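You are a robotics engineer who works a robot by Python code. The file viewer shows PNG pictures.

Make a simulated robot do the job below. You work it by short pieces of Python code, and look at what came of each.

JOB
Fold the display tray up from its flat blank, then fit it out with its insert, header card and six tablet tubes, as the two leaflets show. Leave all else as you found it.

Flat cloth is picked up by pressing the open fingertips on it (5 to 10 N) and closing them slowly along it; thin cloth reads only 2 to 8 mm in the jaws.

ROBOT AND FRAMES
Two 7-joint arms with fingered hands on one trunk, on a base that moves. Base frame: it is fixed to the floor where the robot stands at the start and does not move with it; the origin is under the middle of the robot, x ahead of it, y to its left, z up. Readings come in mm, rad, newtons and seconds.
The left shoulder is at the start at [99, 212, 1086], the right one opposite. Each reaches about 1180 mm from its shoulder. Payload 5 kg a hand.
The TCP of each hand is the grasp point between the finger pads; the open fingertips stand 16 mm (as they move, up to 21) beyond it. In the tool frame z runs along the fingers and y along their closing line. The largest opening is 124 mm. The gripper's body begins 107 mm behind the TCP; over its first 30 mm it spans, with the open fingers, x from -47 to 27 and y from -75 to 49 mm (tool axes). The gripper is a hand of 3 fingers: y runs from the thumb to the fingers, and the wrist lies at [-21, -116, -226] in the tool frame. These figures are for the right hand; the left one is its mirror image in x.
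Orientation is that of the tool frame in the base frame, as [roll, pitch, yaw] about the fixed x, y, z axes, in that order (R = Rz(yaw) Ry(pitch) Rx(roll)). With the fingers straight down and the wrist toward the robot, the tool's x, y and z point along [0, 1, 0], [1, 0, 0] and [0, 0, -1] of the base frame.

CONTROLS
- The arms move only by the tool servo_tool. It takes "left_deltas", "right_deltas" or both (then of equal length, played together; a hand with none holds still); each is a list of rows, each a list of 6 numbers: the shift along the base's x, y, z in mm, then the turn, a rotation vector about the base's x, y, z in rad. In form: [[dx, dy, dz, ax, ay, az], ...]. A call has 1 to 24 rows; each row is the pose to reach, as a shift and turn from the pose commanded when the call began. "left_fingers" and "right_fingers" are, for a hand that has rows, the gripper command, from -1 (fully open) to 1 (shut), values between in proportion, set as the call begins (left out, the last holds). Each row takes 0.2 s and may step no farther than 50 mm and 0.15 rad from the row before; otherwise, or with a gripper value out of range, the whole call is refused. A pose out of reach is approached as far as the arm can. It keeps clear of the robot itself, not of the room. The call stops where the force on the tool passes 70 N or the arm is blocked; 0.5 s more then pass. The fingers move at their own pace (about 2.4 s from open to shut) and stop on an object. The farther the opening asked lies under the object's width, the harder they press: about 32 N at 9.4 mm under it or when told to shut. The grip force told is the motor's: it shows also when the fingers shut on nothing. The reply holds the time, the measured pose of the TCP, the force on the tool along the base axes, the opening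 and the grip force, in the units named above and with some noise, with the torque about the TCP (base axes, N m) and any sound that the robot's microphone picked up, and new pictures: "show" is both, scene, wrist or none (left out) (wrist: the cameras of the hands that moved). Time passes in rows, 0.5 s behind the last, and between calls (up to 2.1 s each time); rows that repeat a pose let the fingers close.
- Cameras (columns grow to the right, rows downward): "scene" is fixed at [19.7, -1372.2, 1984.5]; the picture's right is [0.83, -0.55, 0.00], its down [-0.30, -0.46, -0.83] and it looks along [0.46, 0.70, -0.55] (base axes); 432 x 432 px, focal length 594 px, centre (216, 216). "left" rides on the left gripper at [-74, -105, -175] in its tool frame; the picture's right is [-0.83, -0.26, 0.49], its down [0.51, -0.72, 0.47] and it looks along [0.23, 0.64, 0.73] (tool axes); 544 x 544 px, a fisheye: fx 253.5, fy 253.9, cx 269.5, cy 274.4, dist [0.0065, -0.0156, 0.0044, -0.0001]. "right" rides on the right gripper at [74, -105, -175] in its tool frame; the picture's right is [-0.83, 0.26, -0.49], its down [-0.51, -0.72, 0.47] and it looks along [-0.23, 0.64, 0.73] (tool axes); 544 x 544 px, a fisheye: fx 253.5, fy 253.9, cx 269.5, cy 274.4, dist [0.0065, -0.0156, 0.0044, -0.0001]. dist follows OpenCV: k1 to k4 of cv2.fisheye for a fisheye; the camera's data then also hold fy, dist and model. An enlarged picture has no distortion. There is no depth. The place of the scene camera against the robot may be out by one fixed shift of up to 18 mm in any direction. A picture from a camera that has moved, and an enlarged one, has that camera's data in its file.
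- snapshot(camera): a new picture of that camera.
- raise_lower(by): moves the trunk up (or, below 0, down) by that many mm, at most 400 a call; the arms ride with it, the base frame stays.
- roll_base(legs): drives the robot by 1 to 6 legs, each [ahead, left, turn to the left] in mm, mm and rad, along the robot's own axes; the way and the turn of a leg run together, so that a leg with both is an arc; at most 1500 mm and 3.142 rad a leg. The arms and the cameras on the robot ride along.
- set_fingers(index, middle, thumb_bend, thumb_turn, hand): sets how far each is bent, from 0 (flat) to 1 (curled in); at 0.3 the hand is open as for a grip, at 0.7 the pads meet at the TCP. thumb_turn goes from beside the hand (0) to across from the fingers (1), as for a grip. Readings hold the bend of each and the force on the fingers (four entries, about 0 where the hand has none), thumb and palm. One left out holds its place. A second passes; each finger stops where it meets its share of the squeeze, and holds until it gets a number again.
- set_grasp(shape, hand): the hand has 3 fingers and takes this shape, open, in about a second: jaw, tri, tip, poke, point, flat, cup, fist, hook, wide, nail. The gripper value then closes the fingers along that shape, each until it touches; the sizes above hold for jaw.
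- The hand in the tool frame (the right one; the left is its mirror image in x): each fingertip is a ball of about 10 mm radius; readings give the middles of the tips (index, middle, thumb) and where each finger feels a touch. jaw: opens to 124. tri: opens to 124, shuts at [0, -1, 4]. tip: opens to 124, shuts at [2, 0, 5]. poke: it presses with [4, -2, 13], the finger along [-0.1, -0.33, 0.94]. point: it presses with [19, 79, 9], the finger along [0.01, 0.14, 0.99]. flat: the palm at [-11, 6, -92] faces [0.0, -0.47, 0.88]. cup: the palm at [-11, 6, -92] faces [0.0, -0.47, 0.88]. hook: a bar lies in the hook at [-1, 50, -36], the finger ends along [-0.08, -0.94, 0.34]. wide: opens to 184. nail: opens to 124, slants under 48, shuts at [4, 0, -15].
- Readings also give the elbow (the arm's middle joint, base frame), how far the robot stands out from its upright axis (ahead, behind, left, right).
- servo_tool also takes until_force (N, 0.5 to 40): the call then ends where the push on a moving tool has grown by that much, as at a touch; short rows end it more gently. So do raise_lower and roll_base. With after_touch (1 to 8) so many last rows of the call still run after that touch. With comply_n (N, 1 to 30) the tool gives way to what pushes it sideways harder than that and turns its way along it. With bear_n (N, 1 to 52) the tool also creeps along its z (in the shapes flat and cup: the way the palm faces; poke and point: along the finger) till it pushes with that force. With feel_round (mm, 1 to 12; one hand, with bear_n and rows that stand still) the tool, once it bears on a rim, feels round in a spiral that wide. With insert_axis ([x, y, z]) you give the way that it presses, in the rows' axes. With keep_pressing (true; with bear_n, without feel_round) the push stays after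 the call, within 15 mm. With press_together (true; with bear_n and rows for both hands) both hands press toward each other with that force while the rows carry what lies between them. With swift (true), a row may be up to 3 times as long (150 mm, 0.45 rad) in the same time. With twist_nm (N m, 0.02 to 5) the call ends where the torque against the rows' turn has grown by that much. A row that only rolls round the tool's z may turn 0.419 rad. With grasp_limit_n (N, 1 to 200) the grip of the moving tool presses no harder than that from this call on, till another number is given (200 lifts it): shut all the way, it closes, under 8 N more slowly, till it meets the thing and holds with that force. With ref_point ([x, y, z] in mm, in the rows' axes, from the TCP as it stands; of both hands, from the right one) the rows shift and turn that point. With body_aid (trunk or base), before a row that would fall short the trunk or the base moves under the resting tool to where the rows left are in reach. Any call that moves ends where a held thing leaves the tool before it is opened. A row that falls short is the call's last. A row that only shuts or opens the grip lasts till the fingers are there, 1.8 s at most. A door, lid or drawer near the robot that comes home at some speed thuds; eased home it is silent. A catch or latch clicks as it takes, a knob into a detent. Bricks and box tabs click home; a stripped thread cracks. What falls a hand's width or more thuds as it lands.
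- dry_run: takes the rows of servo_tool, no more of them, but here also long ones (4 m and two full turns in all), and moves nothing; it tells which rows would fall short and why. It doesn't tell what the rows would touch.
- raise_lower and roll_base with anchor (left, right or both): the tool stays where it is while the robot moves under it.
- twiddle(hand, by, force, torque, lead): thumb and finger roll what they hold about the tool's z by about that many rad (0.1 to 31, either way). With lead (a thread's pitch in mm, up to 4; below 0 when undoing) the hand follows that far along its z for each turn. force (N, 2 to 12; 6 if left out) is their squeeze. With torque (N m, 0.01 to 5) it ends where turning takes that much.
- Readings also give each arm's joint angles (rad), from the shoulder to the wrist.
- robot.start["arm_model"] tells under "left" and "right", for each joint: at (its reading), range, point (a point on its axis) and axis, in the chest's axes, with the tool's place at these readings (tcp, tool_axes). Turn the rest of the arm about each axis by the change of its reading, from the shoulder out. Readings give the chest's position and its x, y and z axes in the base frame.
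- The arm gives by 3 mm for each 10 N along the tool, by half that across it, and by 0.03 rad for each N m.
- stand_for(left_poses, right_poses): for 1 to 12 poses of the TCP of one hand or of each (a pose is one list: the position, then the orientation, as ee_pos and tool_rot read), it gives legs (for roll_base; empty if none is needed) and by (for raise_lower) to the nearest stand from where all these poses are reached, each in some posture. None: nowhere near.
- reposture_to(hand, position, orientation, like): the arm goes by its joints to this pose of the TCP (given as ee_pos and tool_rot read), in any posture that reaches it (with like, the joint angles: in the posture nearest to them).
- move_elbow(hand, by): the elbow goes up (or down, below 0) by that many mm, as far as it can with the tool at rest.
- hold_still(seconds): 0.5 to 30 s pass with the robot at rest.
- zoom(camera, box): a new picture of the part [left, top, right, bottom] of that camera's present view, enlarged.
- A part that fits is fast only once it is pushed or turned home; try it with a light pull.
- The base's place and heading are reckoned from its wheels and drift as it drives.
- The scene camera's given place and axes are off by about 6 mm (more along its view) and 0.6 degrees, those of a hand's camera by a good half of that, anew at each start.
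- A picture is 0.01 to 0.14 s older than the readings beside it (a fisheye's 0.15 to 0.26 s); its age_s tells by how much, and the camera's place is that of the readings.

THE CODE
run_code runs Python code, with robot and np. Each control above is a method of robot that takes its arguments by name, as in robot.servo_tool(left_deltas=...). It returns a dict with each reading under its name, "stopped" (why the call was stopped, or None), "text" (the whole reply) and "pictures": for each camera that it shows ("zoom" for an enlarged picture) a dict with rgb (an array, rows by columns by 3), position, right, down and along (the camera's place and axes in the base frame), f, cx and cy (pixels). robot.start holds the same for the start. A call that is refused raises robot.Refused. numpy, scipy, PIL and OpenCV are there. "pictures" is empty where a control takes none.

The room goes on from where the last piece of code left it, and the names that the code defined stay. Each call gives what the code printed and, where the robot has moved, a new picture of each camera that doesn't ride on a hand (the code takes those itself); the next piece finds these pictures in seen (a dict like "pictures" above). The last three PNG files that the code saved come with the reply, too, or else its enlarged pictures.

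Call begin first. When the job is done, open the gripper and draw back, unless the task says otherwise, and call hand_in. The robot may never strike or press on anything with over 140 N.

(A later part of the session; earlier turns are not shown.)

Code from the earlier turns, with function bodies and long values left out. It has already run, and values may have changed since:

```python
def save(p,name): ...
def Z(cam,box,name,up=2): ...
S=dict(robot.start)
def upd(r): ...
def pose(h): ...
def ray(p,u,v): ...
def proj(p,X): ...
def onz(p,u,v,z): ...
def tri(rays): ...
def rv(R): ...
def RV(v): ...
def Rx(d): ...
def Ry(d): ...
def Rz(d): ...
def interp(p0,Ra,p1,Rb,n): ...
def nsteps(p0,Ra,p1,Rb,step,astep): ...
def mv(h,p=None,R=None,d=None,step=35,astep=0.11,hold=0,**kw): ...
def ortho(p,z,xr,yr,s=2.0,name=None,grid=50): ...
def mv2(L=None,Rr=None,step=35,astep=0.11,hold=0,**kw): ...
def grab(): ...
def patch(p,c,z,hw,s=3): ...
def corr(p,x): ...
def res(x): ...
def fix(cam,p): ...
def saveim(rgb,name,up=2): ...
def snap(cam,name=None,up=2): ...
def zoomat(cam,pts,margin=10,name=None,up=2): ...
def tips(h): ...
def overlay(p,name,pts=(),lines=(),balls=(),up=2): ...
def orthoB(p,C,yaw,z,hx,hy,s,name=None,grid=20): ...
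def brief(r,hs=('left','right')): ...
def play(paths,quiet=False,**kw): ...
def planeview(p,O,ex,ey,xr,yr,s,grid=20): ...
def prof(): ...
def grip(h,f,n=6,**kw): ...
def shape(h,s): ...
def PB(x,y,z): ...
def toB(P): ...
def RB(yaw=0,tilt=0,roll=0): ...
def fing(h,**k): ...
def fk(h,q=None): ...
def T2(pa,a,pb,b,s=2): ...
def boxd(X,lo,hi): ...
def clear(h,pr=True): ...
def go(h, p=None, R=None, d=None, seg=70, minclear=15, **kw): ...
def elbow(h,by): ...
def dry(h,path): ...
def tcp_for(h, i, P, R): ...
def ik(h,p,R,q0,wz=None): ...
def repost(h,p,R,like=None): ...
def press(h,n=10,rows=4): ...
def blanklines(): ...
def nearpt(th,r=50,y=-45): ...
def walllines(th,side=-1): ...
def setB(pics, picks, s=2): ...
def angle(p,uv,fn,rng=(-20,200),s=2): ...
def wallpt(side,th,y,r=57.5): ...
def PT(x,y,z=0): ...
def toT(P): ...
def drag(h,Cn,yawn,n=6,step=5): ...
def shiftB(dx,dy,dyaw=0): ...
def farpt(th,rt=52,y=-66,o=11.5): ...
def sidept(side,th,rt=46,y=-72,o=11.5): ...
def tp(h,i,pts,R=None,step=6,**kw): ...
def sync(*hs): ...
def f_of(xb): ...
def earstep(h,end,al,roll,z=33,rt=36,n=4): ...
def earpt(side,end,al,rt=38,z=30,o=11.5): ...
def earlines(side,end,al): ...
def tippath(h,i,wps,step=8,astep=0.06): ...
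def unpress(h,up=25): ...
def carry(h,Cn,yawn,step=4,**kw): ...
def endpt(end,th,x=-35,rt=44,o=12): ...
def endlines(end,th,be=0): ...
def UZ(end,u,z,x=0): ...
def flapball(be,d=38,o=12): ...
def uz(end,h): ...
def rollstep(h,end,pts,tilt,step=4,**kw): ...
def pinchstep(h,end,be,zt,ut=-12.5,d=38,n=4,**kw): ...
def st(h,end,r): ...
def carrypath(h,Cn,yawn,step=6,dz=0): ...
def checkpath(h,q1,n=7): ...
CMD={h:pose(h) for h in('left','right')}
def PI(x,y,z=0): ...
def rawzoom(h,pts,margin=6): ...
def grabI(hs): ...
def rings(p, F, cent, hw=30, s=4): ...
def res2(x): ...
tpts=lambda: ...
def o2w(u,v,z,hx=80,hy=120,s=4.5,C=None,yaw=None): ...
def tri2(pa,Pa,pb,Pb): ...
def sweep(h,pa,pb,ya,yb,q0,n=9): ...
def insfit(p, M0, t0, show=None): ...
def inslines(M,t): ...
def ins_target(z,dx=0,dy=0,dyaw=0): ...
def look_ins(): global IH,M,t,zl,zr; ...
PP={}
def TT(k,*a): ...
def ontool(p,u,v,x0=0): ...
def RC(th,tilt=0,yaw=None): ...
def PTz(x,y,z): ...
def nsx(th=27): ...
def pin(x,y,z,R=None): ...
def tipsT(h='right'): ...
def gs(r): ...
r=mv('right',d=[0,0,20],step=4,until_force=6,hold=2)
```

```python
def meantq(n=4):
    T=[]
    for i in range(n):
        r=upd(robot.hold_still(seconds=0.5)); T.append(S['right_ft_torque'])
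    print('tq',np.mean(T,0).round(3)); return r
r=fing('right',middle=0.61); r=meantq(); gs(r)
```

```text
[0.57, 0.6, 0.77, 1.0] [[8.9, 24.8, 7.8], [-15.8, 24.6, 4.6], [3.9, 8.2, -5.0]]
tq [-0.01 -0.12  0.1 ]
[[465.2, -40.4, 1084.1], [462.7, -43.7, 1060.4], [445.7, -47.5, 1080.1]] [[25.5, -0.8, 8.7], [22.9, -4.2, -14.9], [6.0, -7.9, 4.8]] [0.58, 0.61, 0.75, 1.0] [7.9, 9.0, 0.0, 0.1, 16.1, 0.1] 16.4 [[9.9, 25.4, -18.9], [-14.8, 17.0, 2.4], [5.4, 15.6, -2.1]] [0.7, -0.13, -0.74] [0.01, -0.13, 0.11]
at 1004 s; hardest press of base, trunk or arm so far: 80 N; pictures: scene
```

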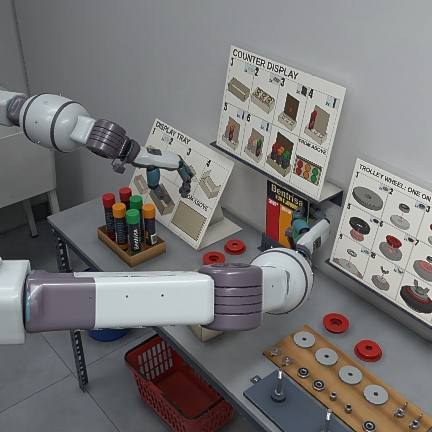

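```python
r=fing('right',middle=0.58); r=meantq(); gs(r)
```

```text
[0.56, 0.56, 0.77, 1.0] [[8.5, 26.5, 8.7], [-14.9, 30.7, 5.7], [4.1, 7.7, -4.2]]
tq [-0.04  0.06  0.18]
[[467.0, -41.5, 1084.1], [469.8, -45.8, 1060.6], [444.8, -46.5, 1079.7]] [[27.8, -1.9, 8.5], [30.6, -6.2, -14.9], [5.6, -6.8, 4.1]] [0.56, 0.56, 0.77, 1.0] [9.7, 0.1, 0.0, 0.0, 9.9, 0.1] 9.6 [[10.0, 25.1, -17.2], None, [3.9, 15.6, -0.5]] [-0.19, -0.22, 0.39] [-0.03, 0.03, 0.17]
at 1007 s; hardest press of base, trunk or arm so far: 80 N; pictures: scene
```

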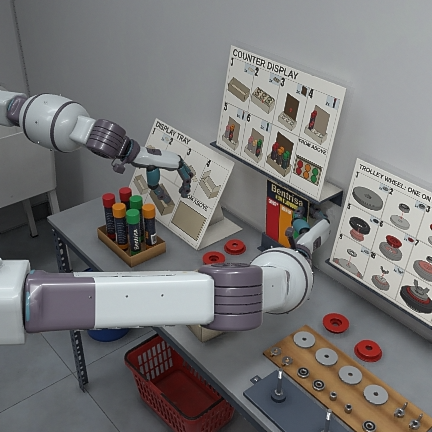

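```python
r=fing('right',middle=0.605); r=meantq(3); gs(r)
Rc=RC(19)
r=mv('right',*pin(455,-45,1080),step=3,astep=0.02,until_force=6,hold=1); r=meantq(2); gs(r)
r=mv('right',*pin(455,-45,1098),step=4,until_force=5,hold=2); gs(r)
zoomat('left',np.array([PP['TL'],PP['TR']+[0,0,70],PP['bL'],PP['bR']]),15,'a.png'); zoomat('scene',np.array([PP['TL']+[0,0,70],PP['TR']+[0,0,70],PP['bL'],PP['bR']]),8,'s.png');
```

```text
[0.56, 0.6, 0.78, 1.0] [[8.5, 26.5, 8.7], [-16.1, 25.8, 4.7], [4.1, 7.7, -4.2]]
tq [-0.04  0.01  0.2 ]
[[467.1, -41.5, 1084.0], [465.0, -44.9, 1059.4], [444.9, -46.5, 1079.6]] [[27.8, -1.9, 8.5], [25.7, -5.3, -16.1], [5.6, -6.8, 4.1]] [0.56, 0.6, 0.78, 1.0] [9.5, 1.7, 0.0, 0.1, 11.8, 0.0] 11.3 [[11.1, 24.4, -17.5], [-17.0, 18.7, 2.0], [4.3, 14.7, -0.7]] [0.12, -0.24, 0.48] [-0.02, 0.01, 0.18]
R p [ 972.3 -336.3 1079.4] F [-0.7  0.6 -0.1] w 6.6 ff [8.3, 2.5, 0.0, 0.0, 11.5, 0.0] err [-1.1 -0.6 -0.6] 0.2
  > right_touch: [[10.2, 23.8, -17.0], [-14.9, 17.9, 2.2], [4.8, 14.6, -0.2]]
tq [-0.04 -0.01  0.17]
[[464.5, -40.3, 1088.2], [464.7, -45.2, 1064.3], [444.9, -46.2, 1082.9]] [[26.3, -0.5, 8.9], [26.2, -5.5, -15.0], [6.4, -5.4, 3.6]] [0.56, 0.6, 0.76, 1.0] [8.3, 2.6, 0.0, 0.1, 11.5, 0.0] 11.5 [[9.9, 23.9, -16.3], [-15.0, 18.1, 3.6], [4.5, 14.0, 0.7]] [0.12, -0.49, -0.23] [-0.05, 0.01, 0.17]
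R p [ 974.2 -335.2 1098.6] F [-0.4  1.4  0.4] w 6.6 ff [8.0, 2.5, 0.0, 0.0, 11.3, 0.1] err [0.8 0.5 0.6] 0.2
  > left_mean force: [0.36, 0.38, -0.07]
  > right_mean force: [0.23, 0.18, -0.53]
  > right_touch: [[9.7, 24.1, -17.3], [-15.3, 17.6, 2.2], [4.0, 15.3, 0.5]]
[[466.8, -39.4, 1107.5], [465.2, -43.5, 1083.8], [447.1, -45.3, 1102.2]] [[26.3, -0.5, 8.9], [24.6, -4.5, -14.8], [6.4, -5.4, 3.6]] [0.57, 0.6, 0.76, 1.0] [8.0, 2.5, 0.0, 0.0, 11.3, 0.1] 10.5 [[9.7, 24.1, -17.3], [-15.3, 17.6, 2.2], [4.0, 15.3, 0.5]] [0.23, 0.18, -0.53] [0.01, 0.0, 0.14]
at 1013 s; hardest press of base, trunk or arm so far: 80 N; pictures: scene, a.png, s.png
```

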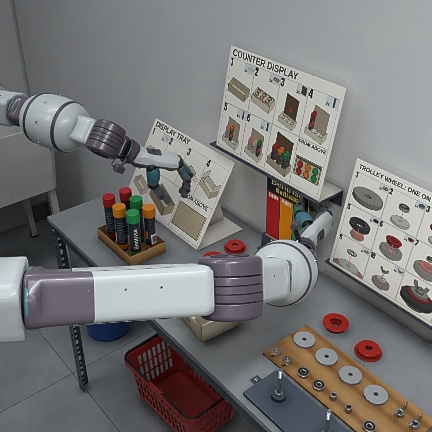

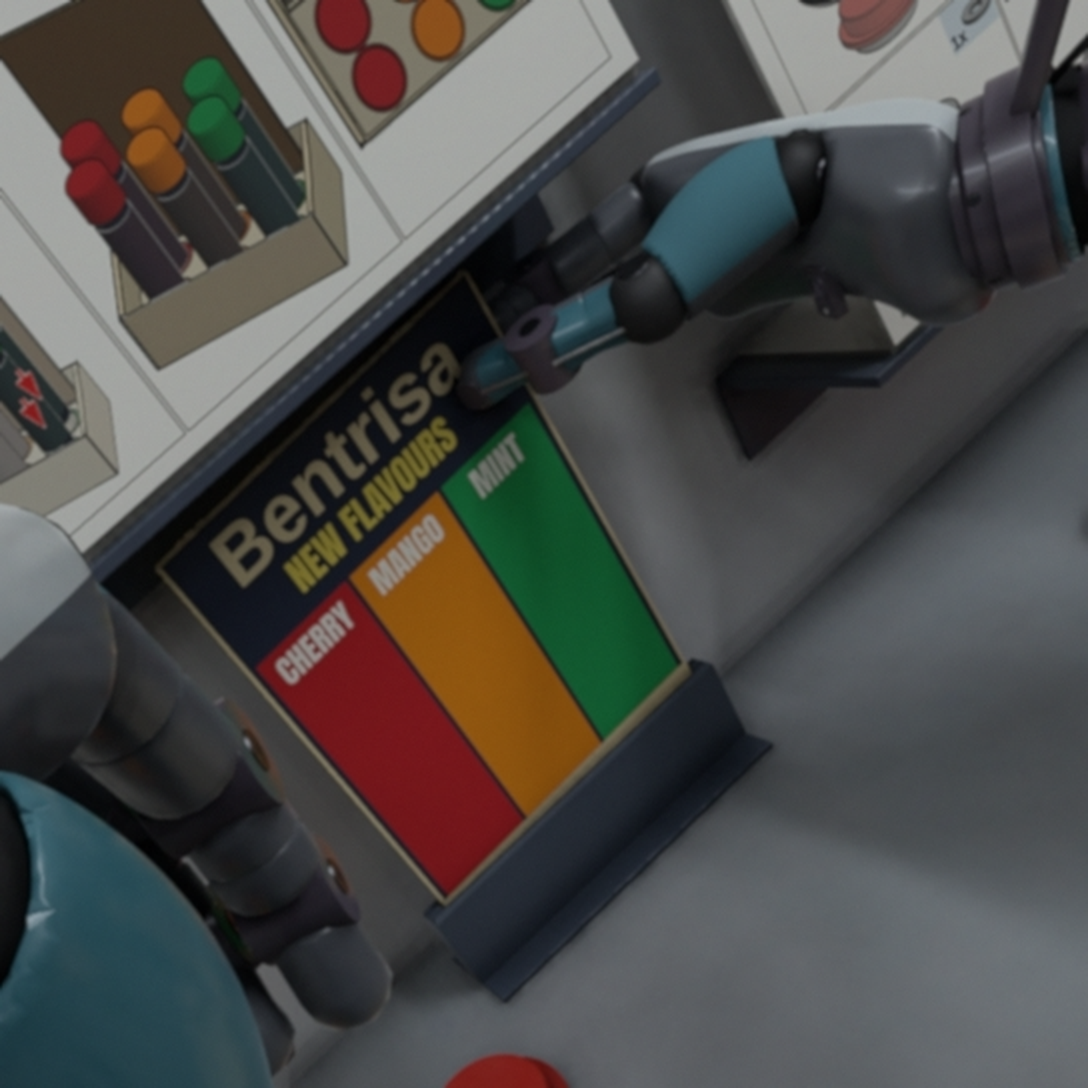

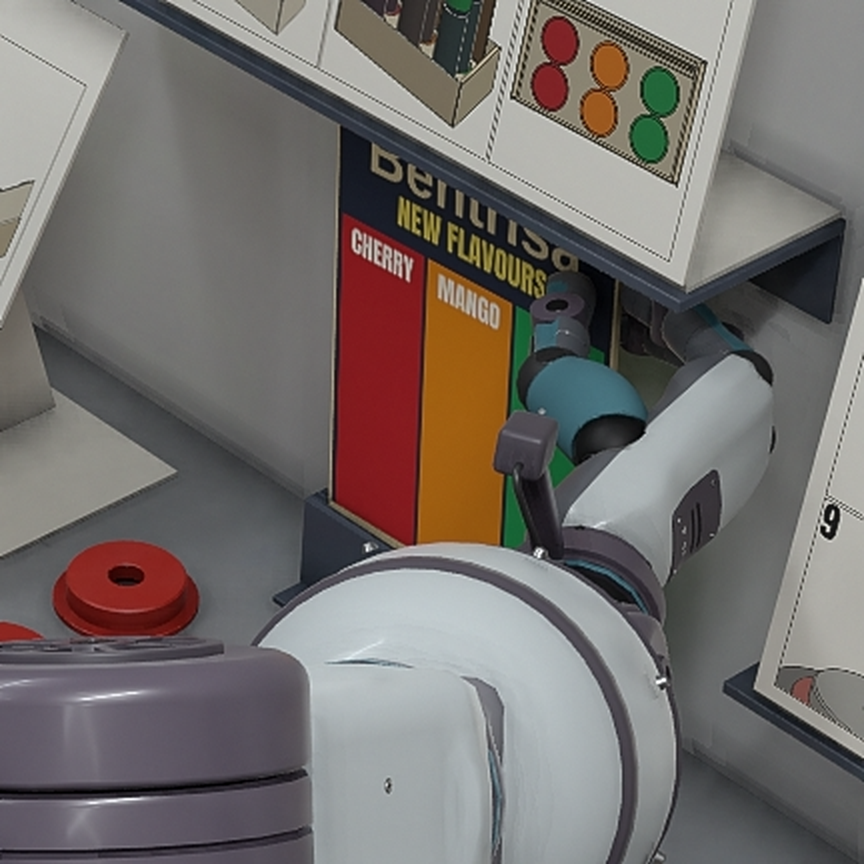

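```python
r=play({'right':[CMD['right']]*2},grasp_limit_n=56,quiet=True)
r=fing('right',index=0.76); r=meantq(2); gs(r)
r=mv('right',*pin(455,-45,1108),step=2,until_force=4,hold=2); gs(r)
zoomat('left',np.array([PP['TL'],PP['TR']+[0,0,70],PP['bL'],PP['bR']]),15,'a.png'); snap('right','b.png');
```

```text
[0.58, 0.6, 0.73, 1.0] [[8.7, 22.7, 7.6], [-17.1, 25.1, 5.8], [3.8, 6.0, -2.3]]
tq [-0.04  0.01  0.17]
[[464.4, -40.7, 1107.3], [466.0, -43.1, 1081.5], [445.3, -44.6, 1102.4]] [[23.9, -1.5, 8.7], [25.4, -4.0, -17.1], [4.7, -4.4, 3.8]] [0.58, 0.6, 0.73, 1.0] [10.2, 1.7, 0.0, 0.0, 12.5, 0.0] 12.2 [[10.2, 22.9, -16.4], [-18.3, 16.5, 2.7], [4.0, 14.4, 1.2]] [-0.22, -0.12, 0.82] [-0.03, 0.03, 0.16]
R p [ 972.6 -335.1 1108.1] F [-0.4 -1.2  0.2] w 4.8 ff [9.5, 1.2, 0.0, 0.0, 11.2, 0.0] err [-0.8  0.6  0.1] 0.2
  > left_mean force: [-0.13, -0.14, -0.07]
  > right_mean force: [0.2, 0.23, 0.16]
  > right_touch: [[10.1, 22.7, -15.3], [-16.8, 16.9, 2.5], [3.6, 13.8, 0.6]]
[[463.0, -40.0, 1115.9], [463.4, -41.3, 1091.4], [443.8, -44.1, 1111.9]] [[24.1, -1.2, 7.8], [24.5, -2.7, -16.7], [4.7, -4.4, 3.8]] [0.58, 0.6, 0.73, 1.0] [9.5, 1.2, 0.0, 0.0, 11.2, 0.0] 11.0 [[10.1, 22.7, -15.3], [-16.8, 16.9, 2.5], [3.6, 13.8, 0.6]] [0.2, 0.23, 0.16] [-0.02, -0.04, 0.11]
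at 1017 s; hardest press of base, trunk or arm so far: 80 N; pictures: scene, a.png, b.png
```

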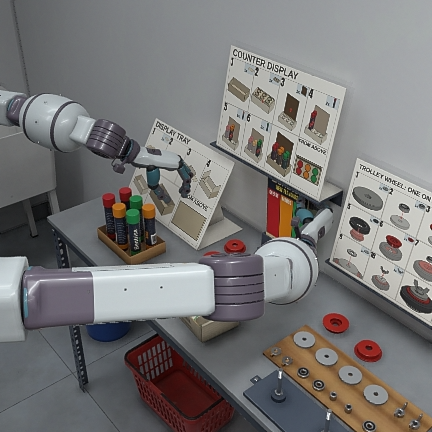

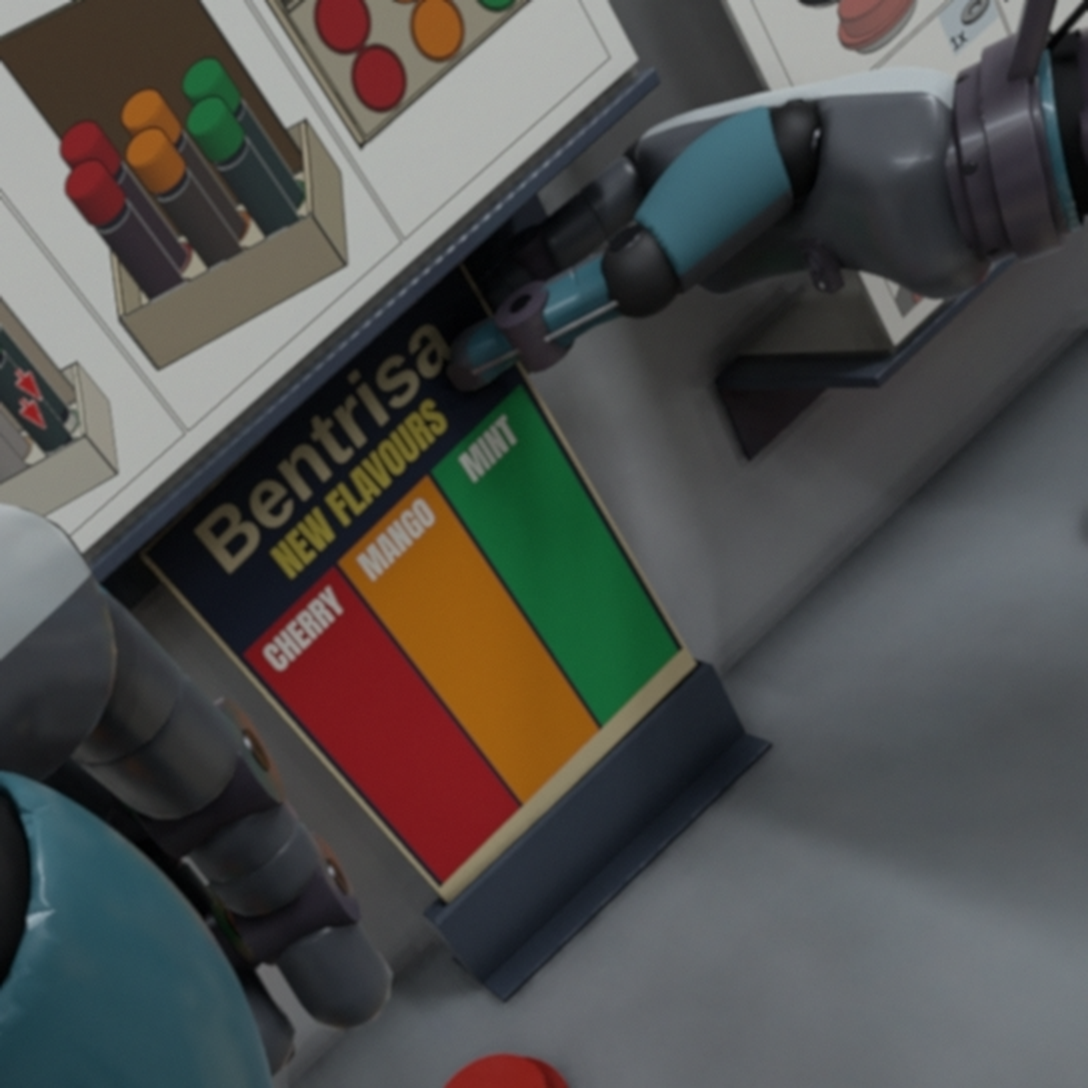

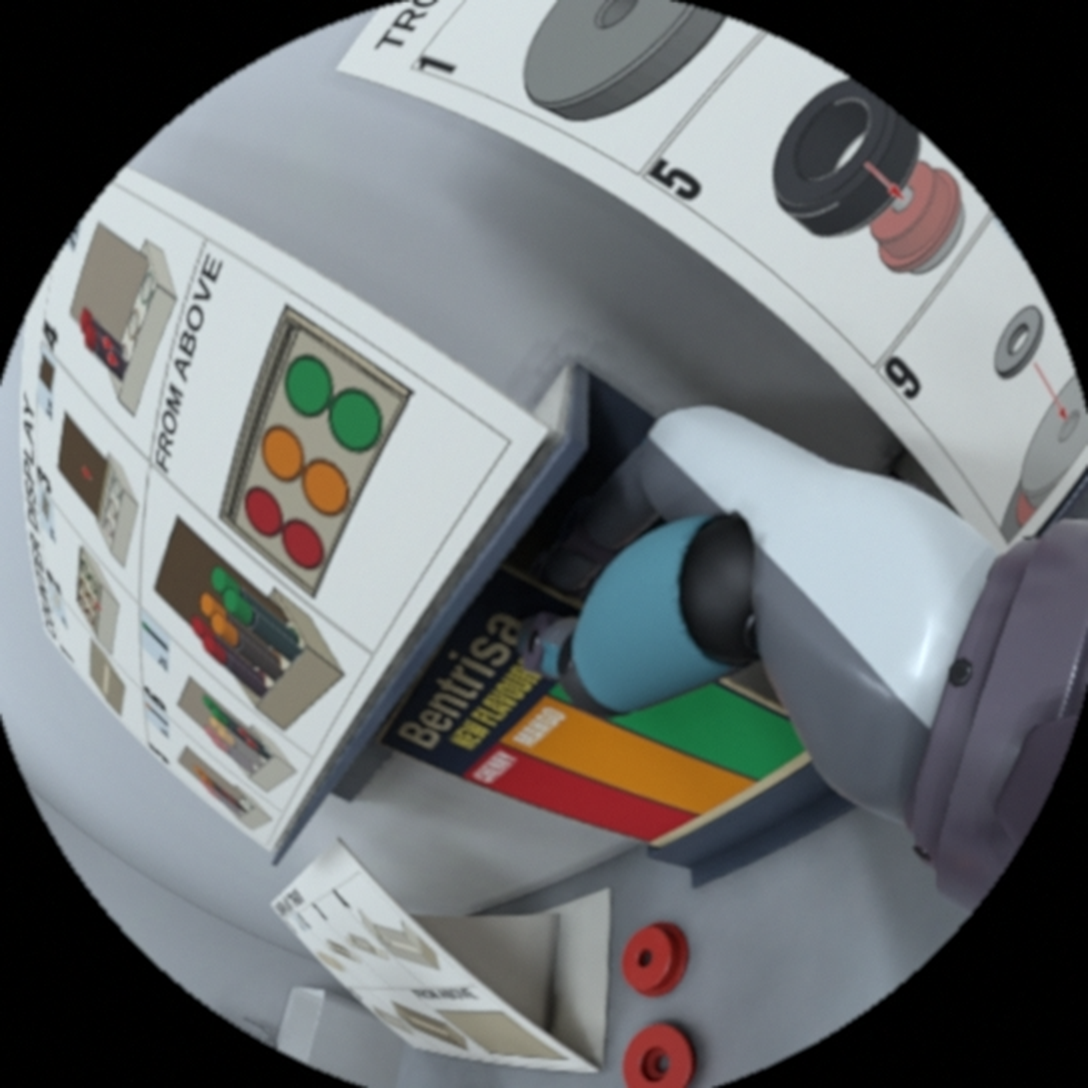

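```python
z1=zoomat('left',np.array([PP['cBR']]),18,'a.png'); z2=zoomat('right',np.array([PP['cBL']]),22,'b.png'); z3=zoomat('left',np.array([PP['cBL']]),18,'c.png')
r=meantq(3)
```

```text
tq [-0.03  0.02  0.09]
at 1019 s; hardest press of base, trunk or arm so far: 80 N; pictures: scene, a.png, b.png, c.png
```

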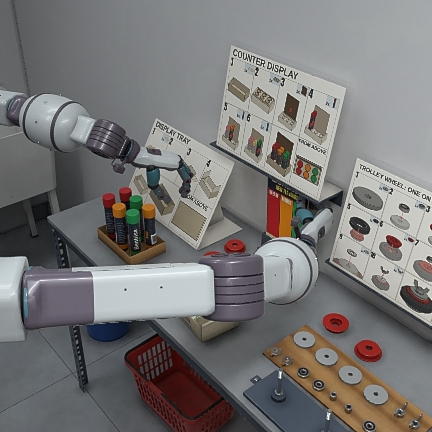

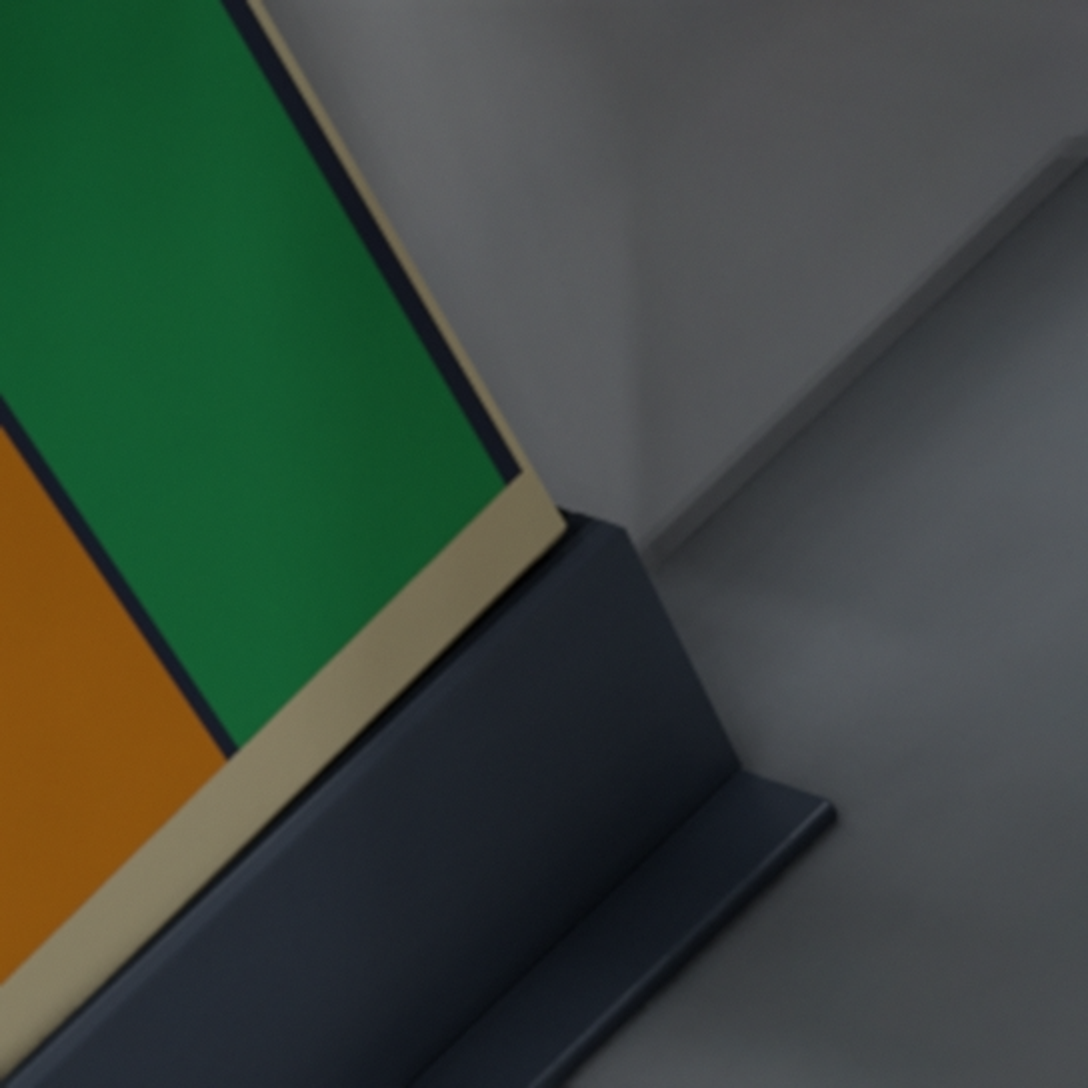

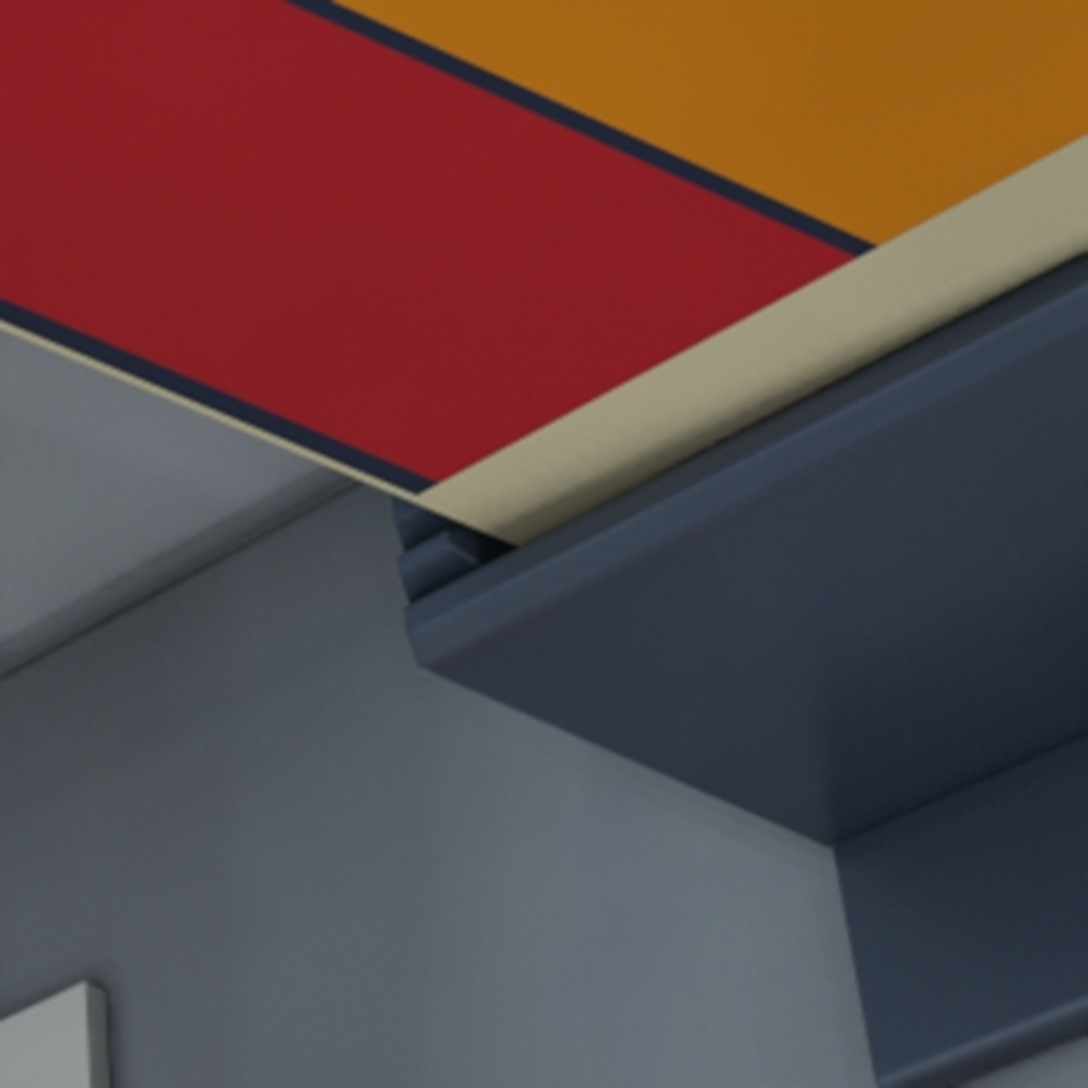

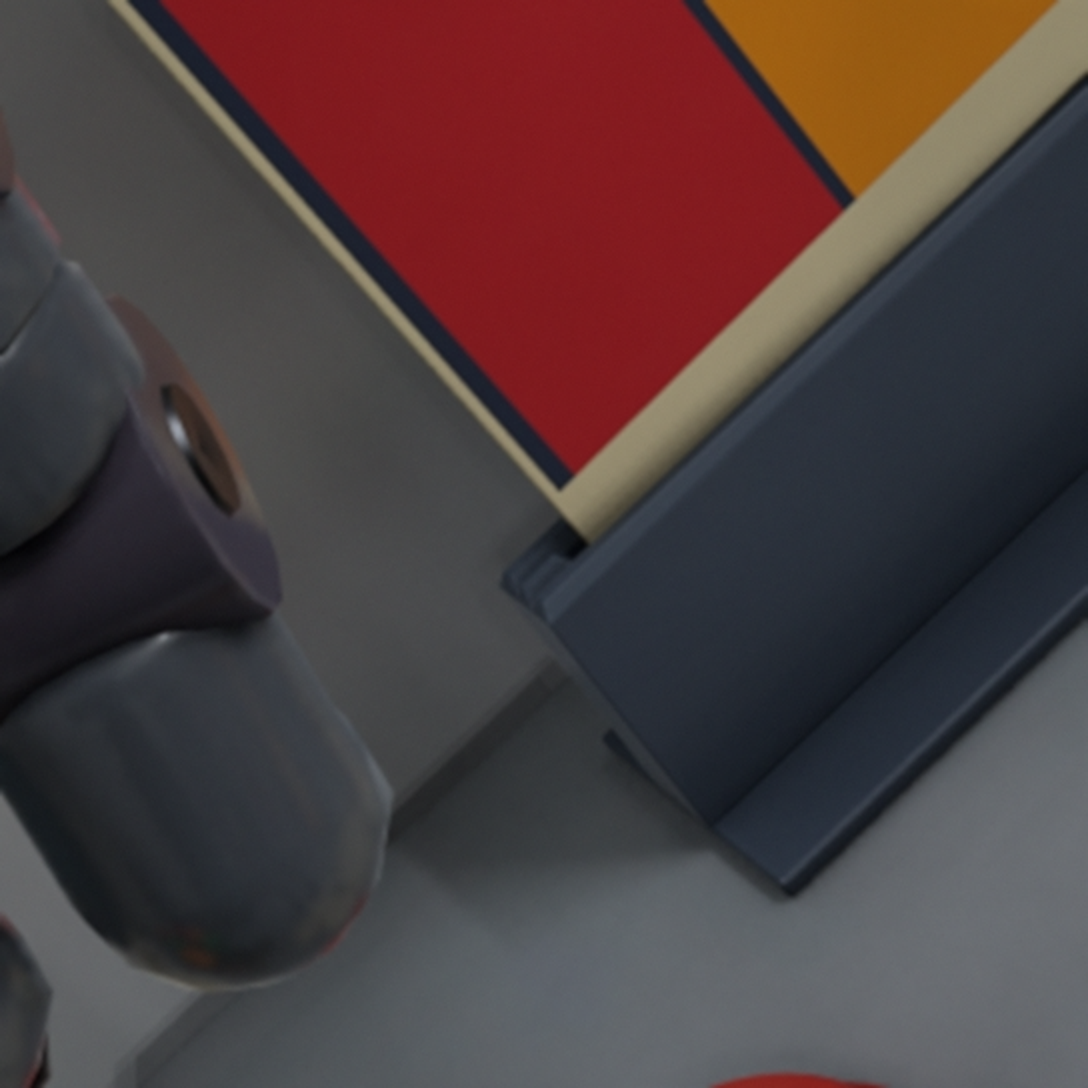

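```python
Rc=RC(19,tilt=1.8)
r=mv('right',*pin(455,-45,1112),step=2,astep=0.015,until_force=4,hold=2); gs(r)
z2=zoomat('right',np.array([PP['cBL']]),30,'b.png'); zoomat('left',np.array([PP['TL'],PP['TR']+[0,0,70],PP['bL'],PP['bR']]),15,'a.png');
```

```text
R p [ 972.9 -336.3 1112.4] F [ 0.4  0.6 -0.6] w 4.8 ff [7.9, 1.6, 0.0, 0.0, 9.6, 0.1] err [-0.5 -0.6  0.3] 0.3
  > left_mean force: [0.07, -0.06, 0.2]
  > right_mean force: [-0.14, -0.07, -0.61]
  > right_touch: [[7.7, 16.3, 6.1], [-16.5, 15.4, 4.7], [3.6, 14.3, 0.5]]
[[463.2, -41.3, 1120.1], [463.6, -42.1, 1095.6], [443.8, -44.3, 1116.1]] [[24.1, -1.2, 7.8], [24.5, -2.7, -16.7], [4.6, -3.3, 3.8]] [0.58, 0.6, 0.73, 1.0] [7.9, 1.6, 0.0, 0.0, 9.6, 0.1] 9.6 [[7.7, 16.3, 6.1], [-16.5, 15.4, 4.7], [3.6, 14.3, 0.5]] [-0.14, -0.07, -0.61] [-0.05, 0.0, -0.04]
at 1020 s; hardest press of base, trunk or arm so far: 80 N; pictures: scene, b.png, a.png
```

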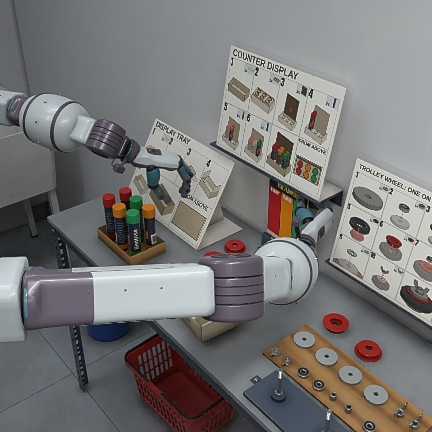

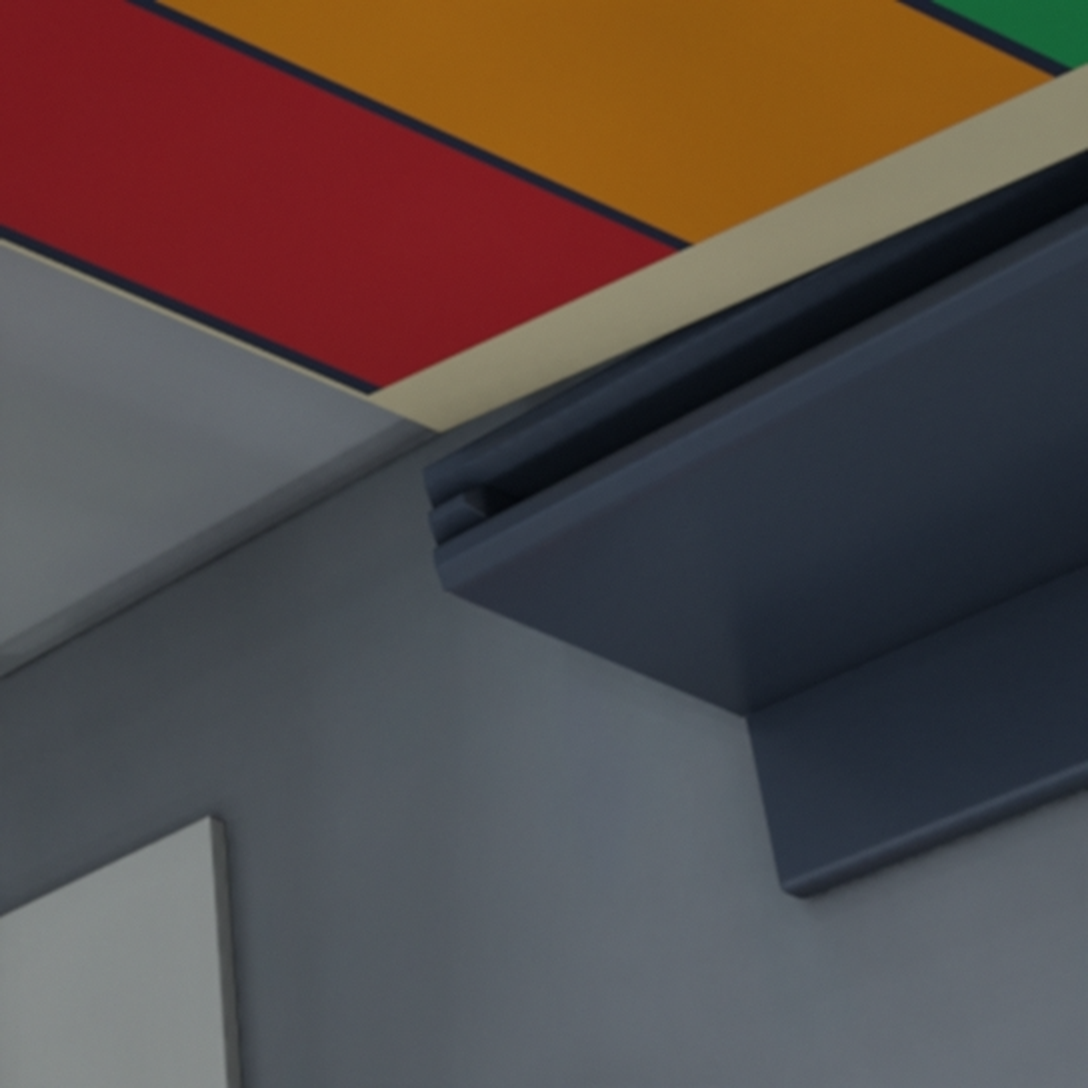

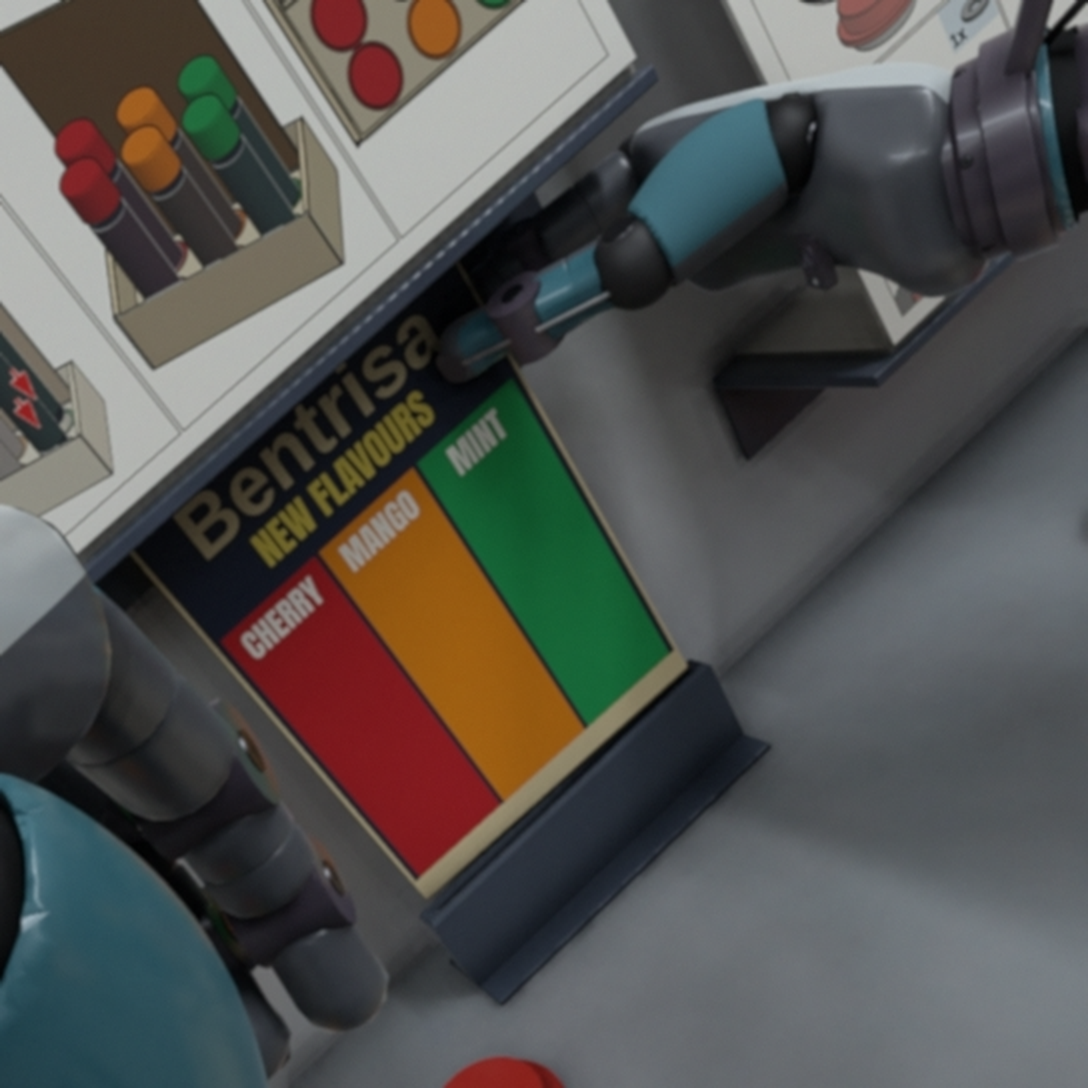

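```python
r=mv('right',*pin(420,-45,1112),step=5,until_force=2); gs(r)
if not r['stopped']:
    r=mv('right',*pin(350,-55,1100),step=12,until_force=3)
    r=mv('right',*pin(290,-70,1090),step=15,hold=1); gs(r)
pl=snap('left','a.png'); pr=snap('right','b.png')
```

```text
R p [ 938.8 -338.9 1111.8] F [-0.5  0.5 -1.6] w 4.8 ff [7.9, 1.6, 0.0, 0.0, 9.6, 0.0] err [ 0.2  0.6 -0.3] 0.2
  > right_touch: [[7.8, 16.5, 5.3], [-17.4, 16.6, 3.9], [4.5, 13.7, 1.4]]
[[429.0, -40.2, 1119.5], [429.4, -41.2, 1093.5], [409.6, -43.2, 1115.5]] [[24.1, -1.2, 7.8], [24.5, -3.0, -18.2], [4.6, -3.3, 3.8]] [0.58, 0.6, 0.73, 1.0] [7.9, 1.6, 0.0, 0.0, 9.6, 0.0] 10.1 [[7.8, 16.5, 5.3], [-17.4, 16.6, 3.9], [4.5, 13.7, 1.4]] [-0.14, -0.07, -0.61] [-0.01, 0.01, -0.01]
R p [ 869.6 -357.5 1100.2] F [-0.2  0.6 -0.9] w 4.7 ff [7.9, 1.6, 0.0, 0.1, 9.6, 0.1] err [-0.5 -0.4  0.1] 0.2
  > right_touch: [[8.5, 15.7, 5.5], [-17.5, 15.4, 4.0], [3.5, 14.0, 1.1]]
R p [ 811.4 -378.6 1090.1] F [0.1 0.8 0.1] w 4.7 ff [7.8, 1.6, 0.0, 0.1, 9.6, 0.0] err [-0.7  0.  -0. ] 0.2
  > right_touch: [[8.7, 15.6, 5.9], [-17.0, 15.3, 4.2], [3.6, 13.8, 0.8]]
[[298.0, -65.8, 1097.8], [298.4, -66.7, 1071.8], [278.6, -68.7, 1093.8]] [[24.1, -1.2, 7.8], [24.5, -3.0, -18.2], [4.6, -3.3, 3.8]] [0.58, 0.6, 0.73, 1.0] [7.8, 1.6, 0.0, 0.1, 9.6, 0.0] 10.0 [[8.7, 15.6, 5.9], [-17.0, 15.3, 4.2], [3.6, 13.8, 0.8]] [-0.14, -0.07, -0.61] [-0.02, -0.01, -0.04]
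at 1027 s; hardest press of base, trunk or arm so far: 80 N; pictures: scene, a.png, b.png
```

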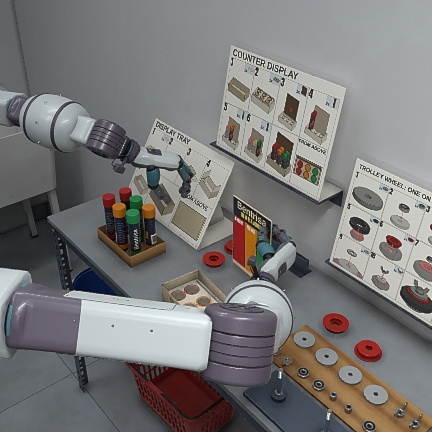

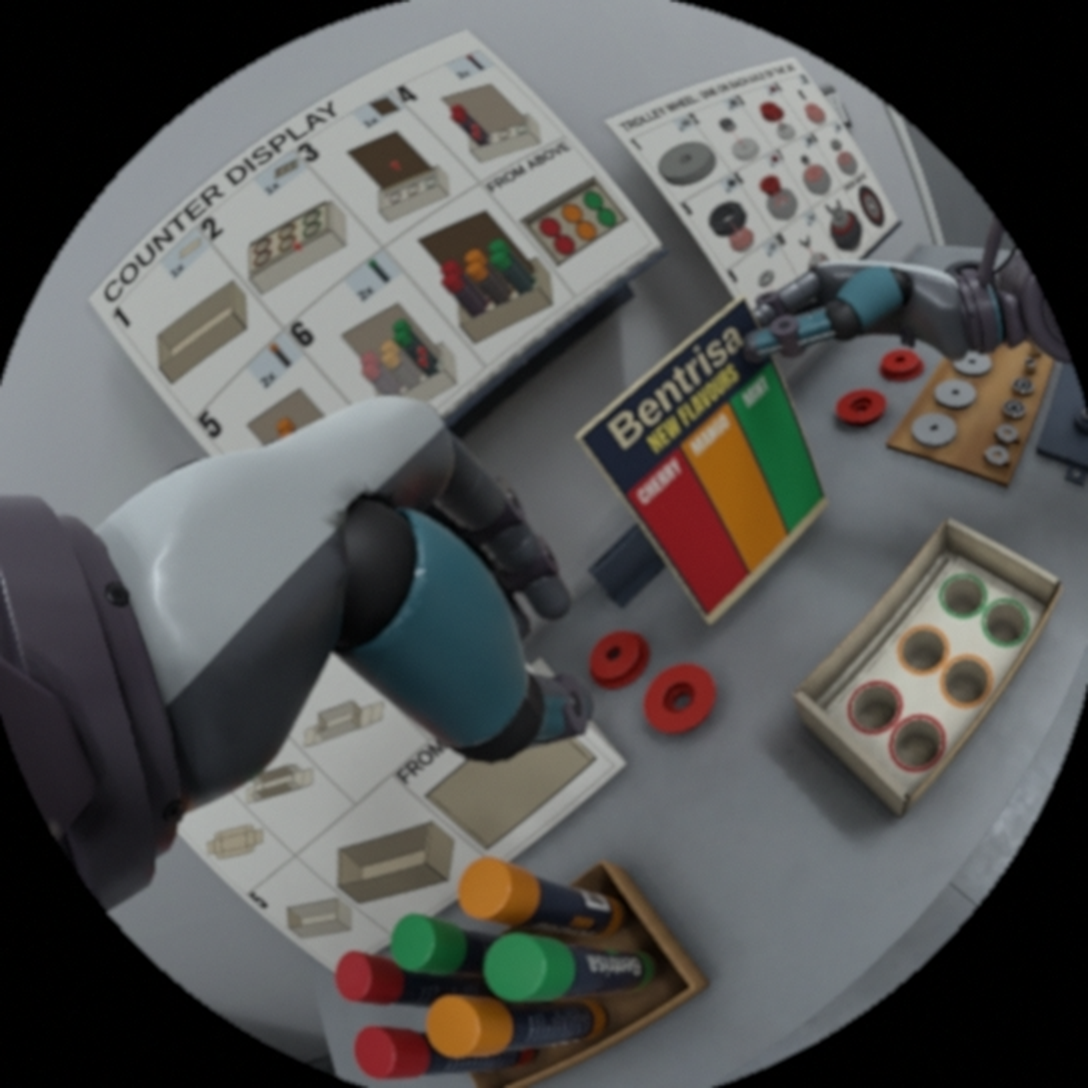

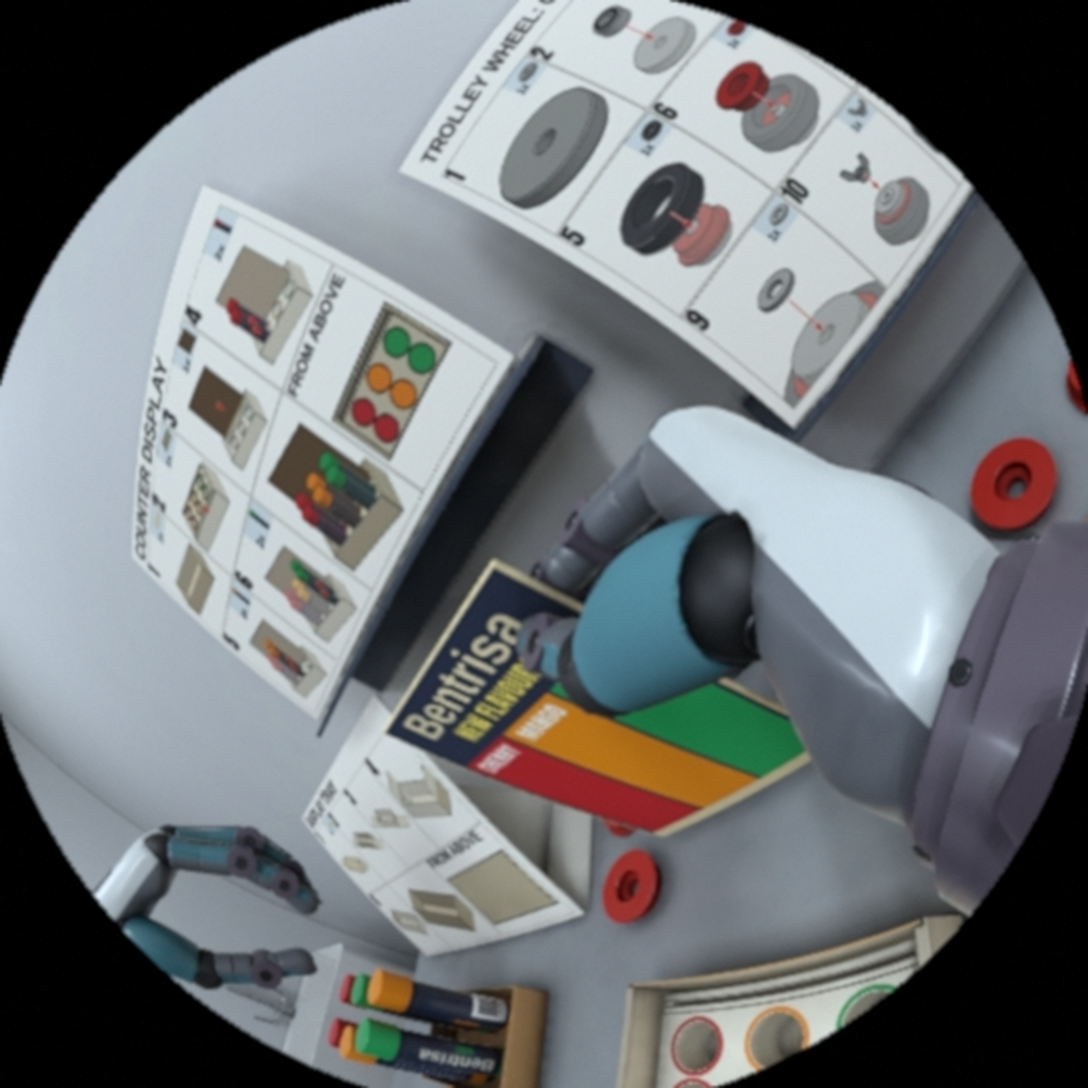

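```python
cc=np.array([PTz(290,-95,1130),PTz(305,80,1130),PTz(290,-95,890),PTz(305,80,890)])
zl=zoomat('left',cc,6,'a.png'); zr=zoomat('right',cc,6,'b.png')
```

```text
at 1027 s; hardest press of base, trunk or arm so far: 80 N; pictures: a.png, b.png
```

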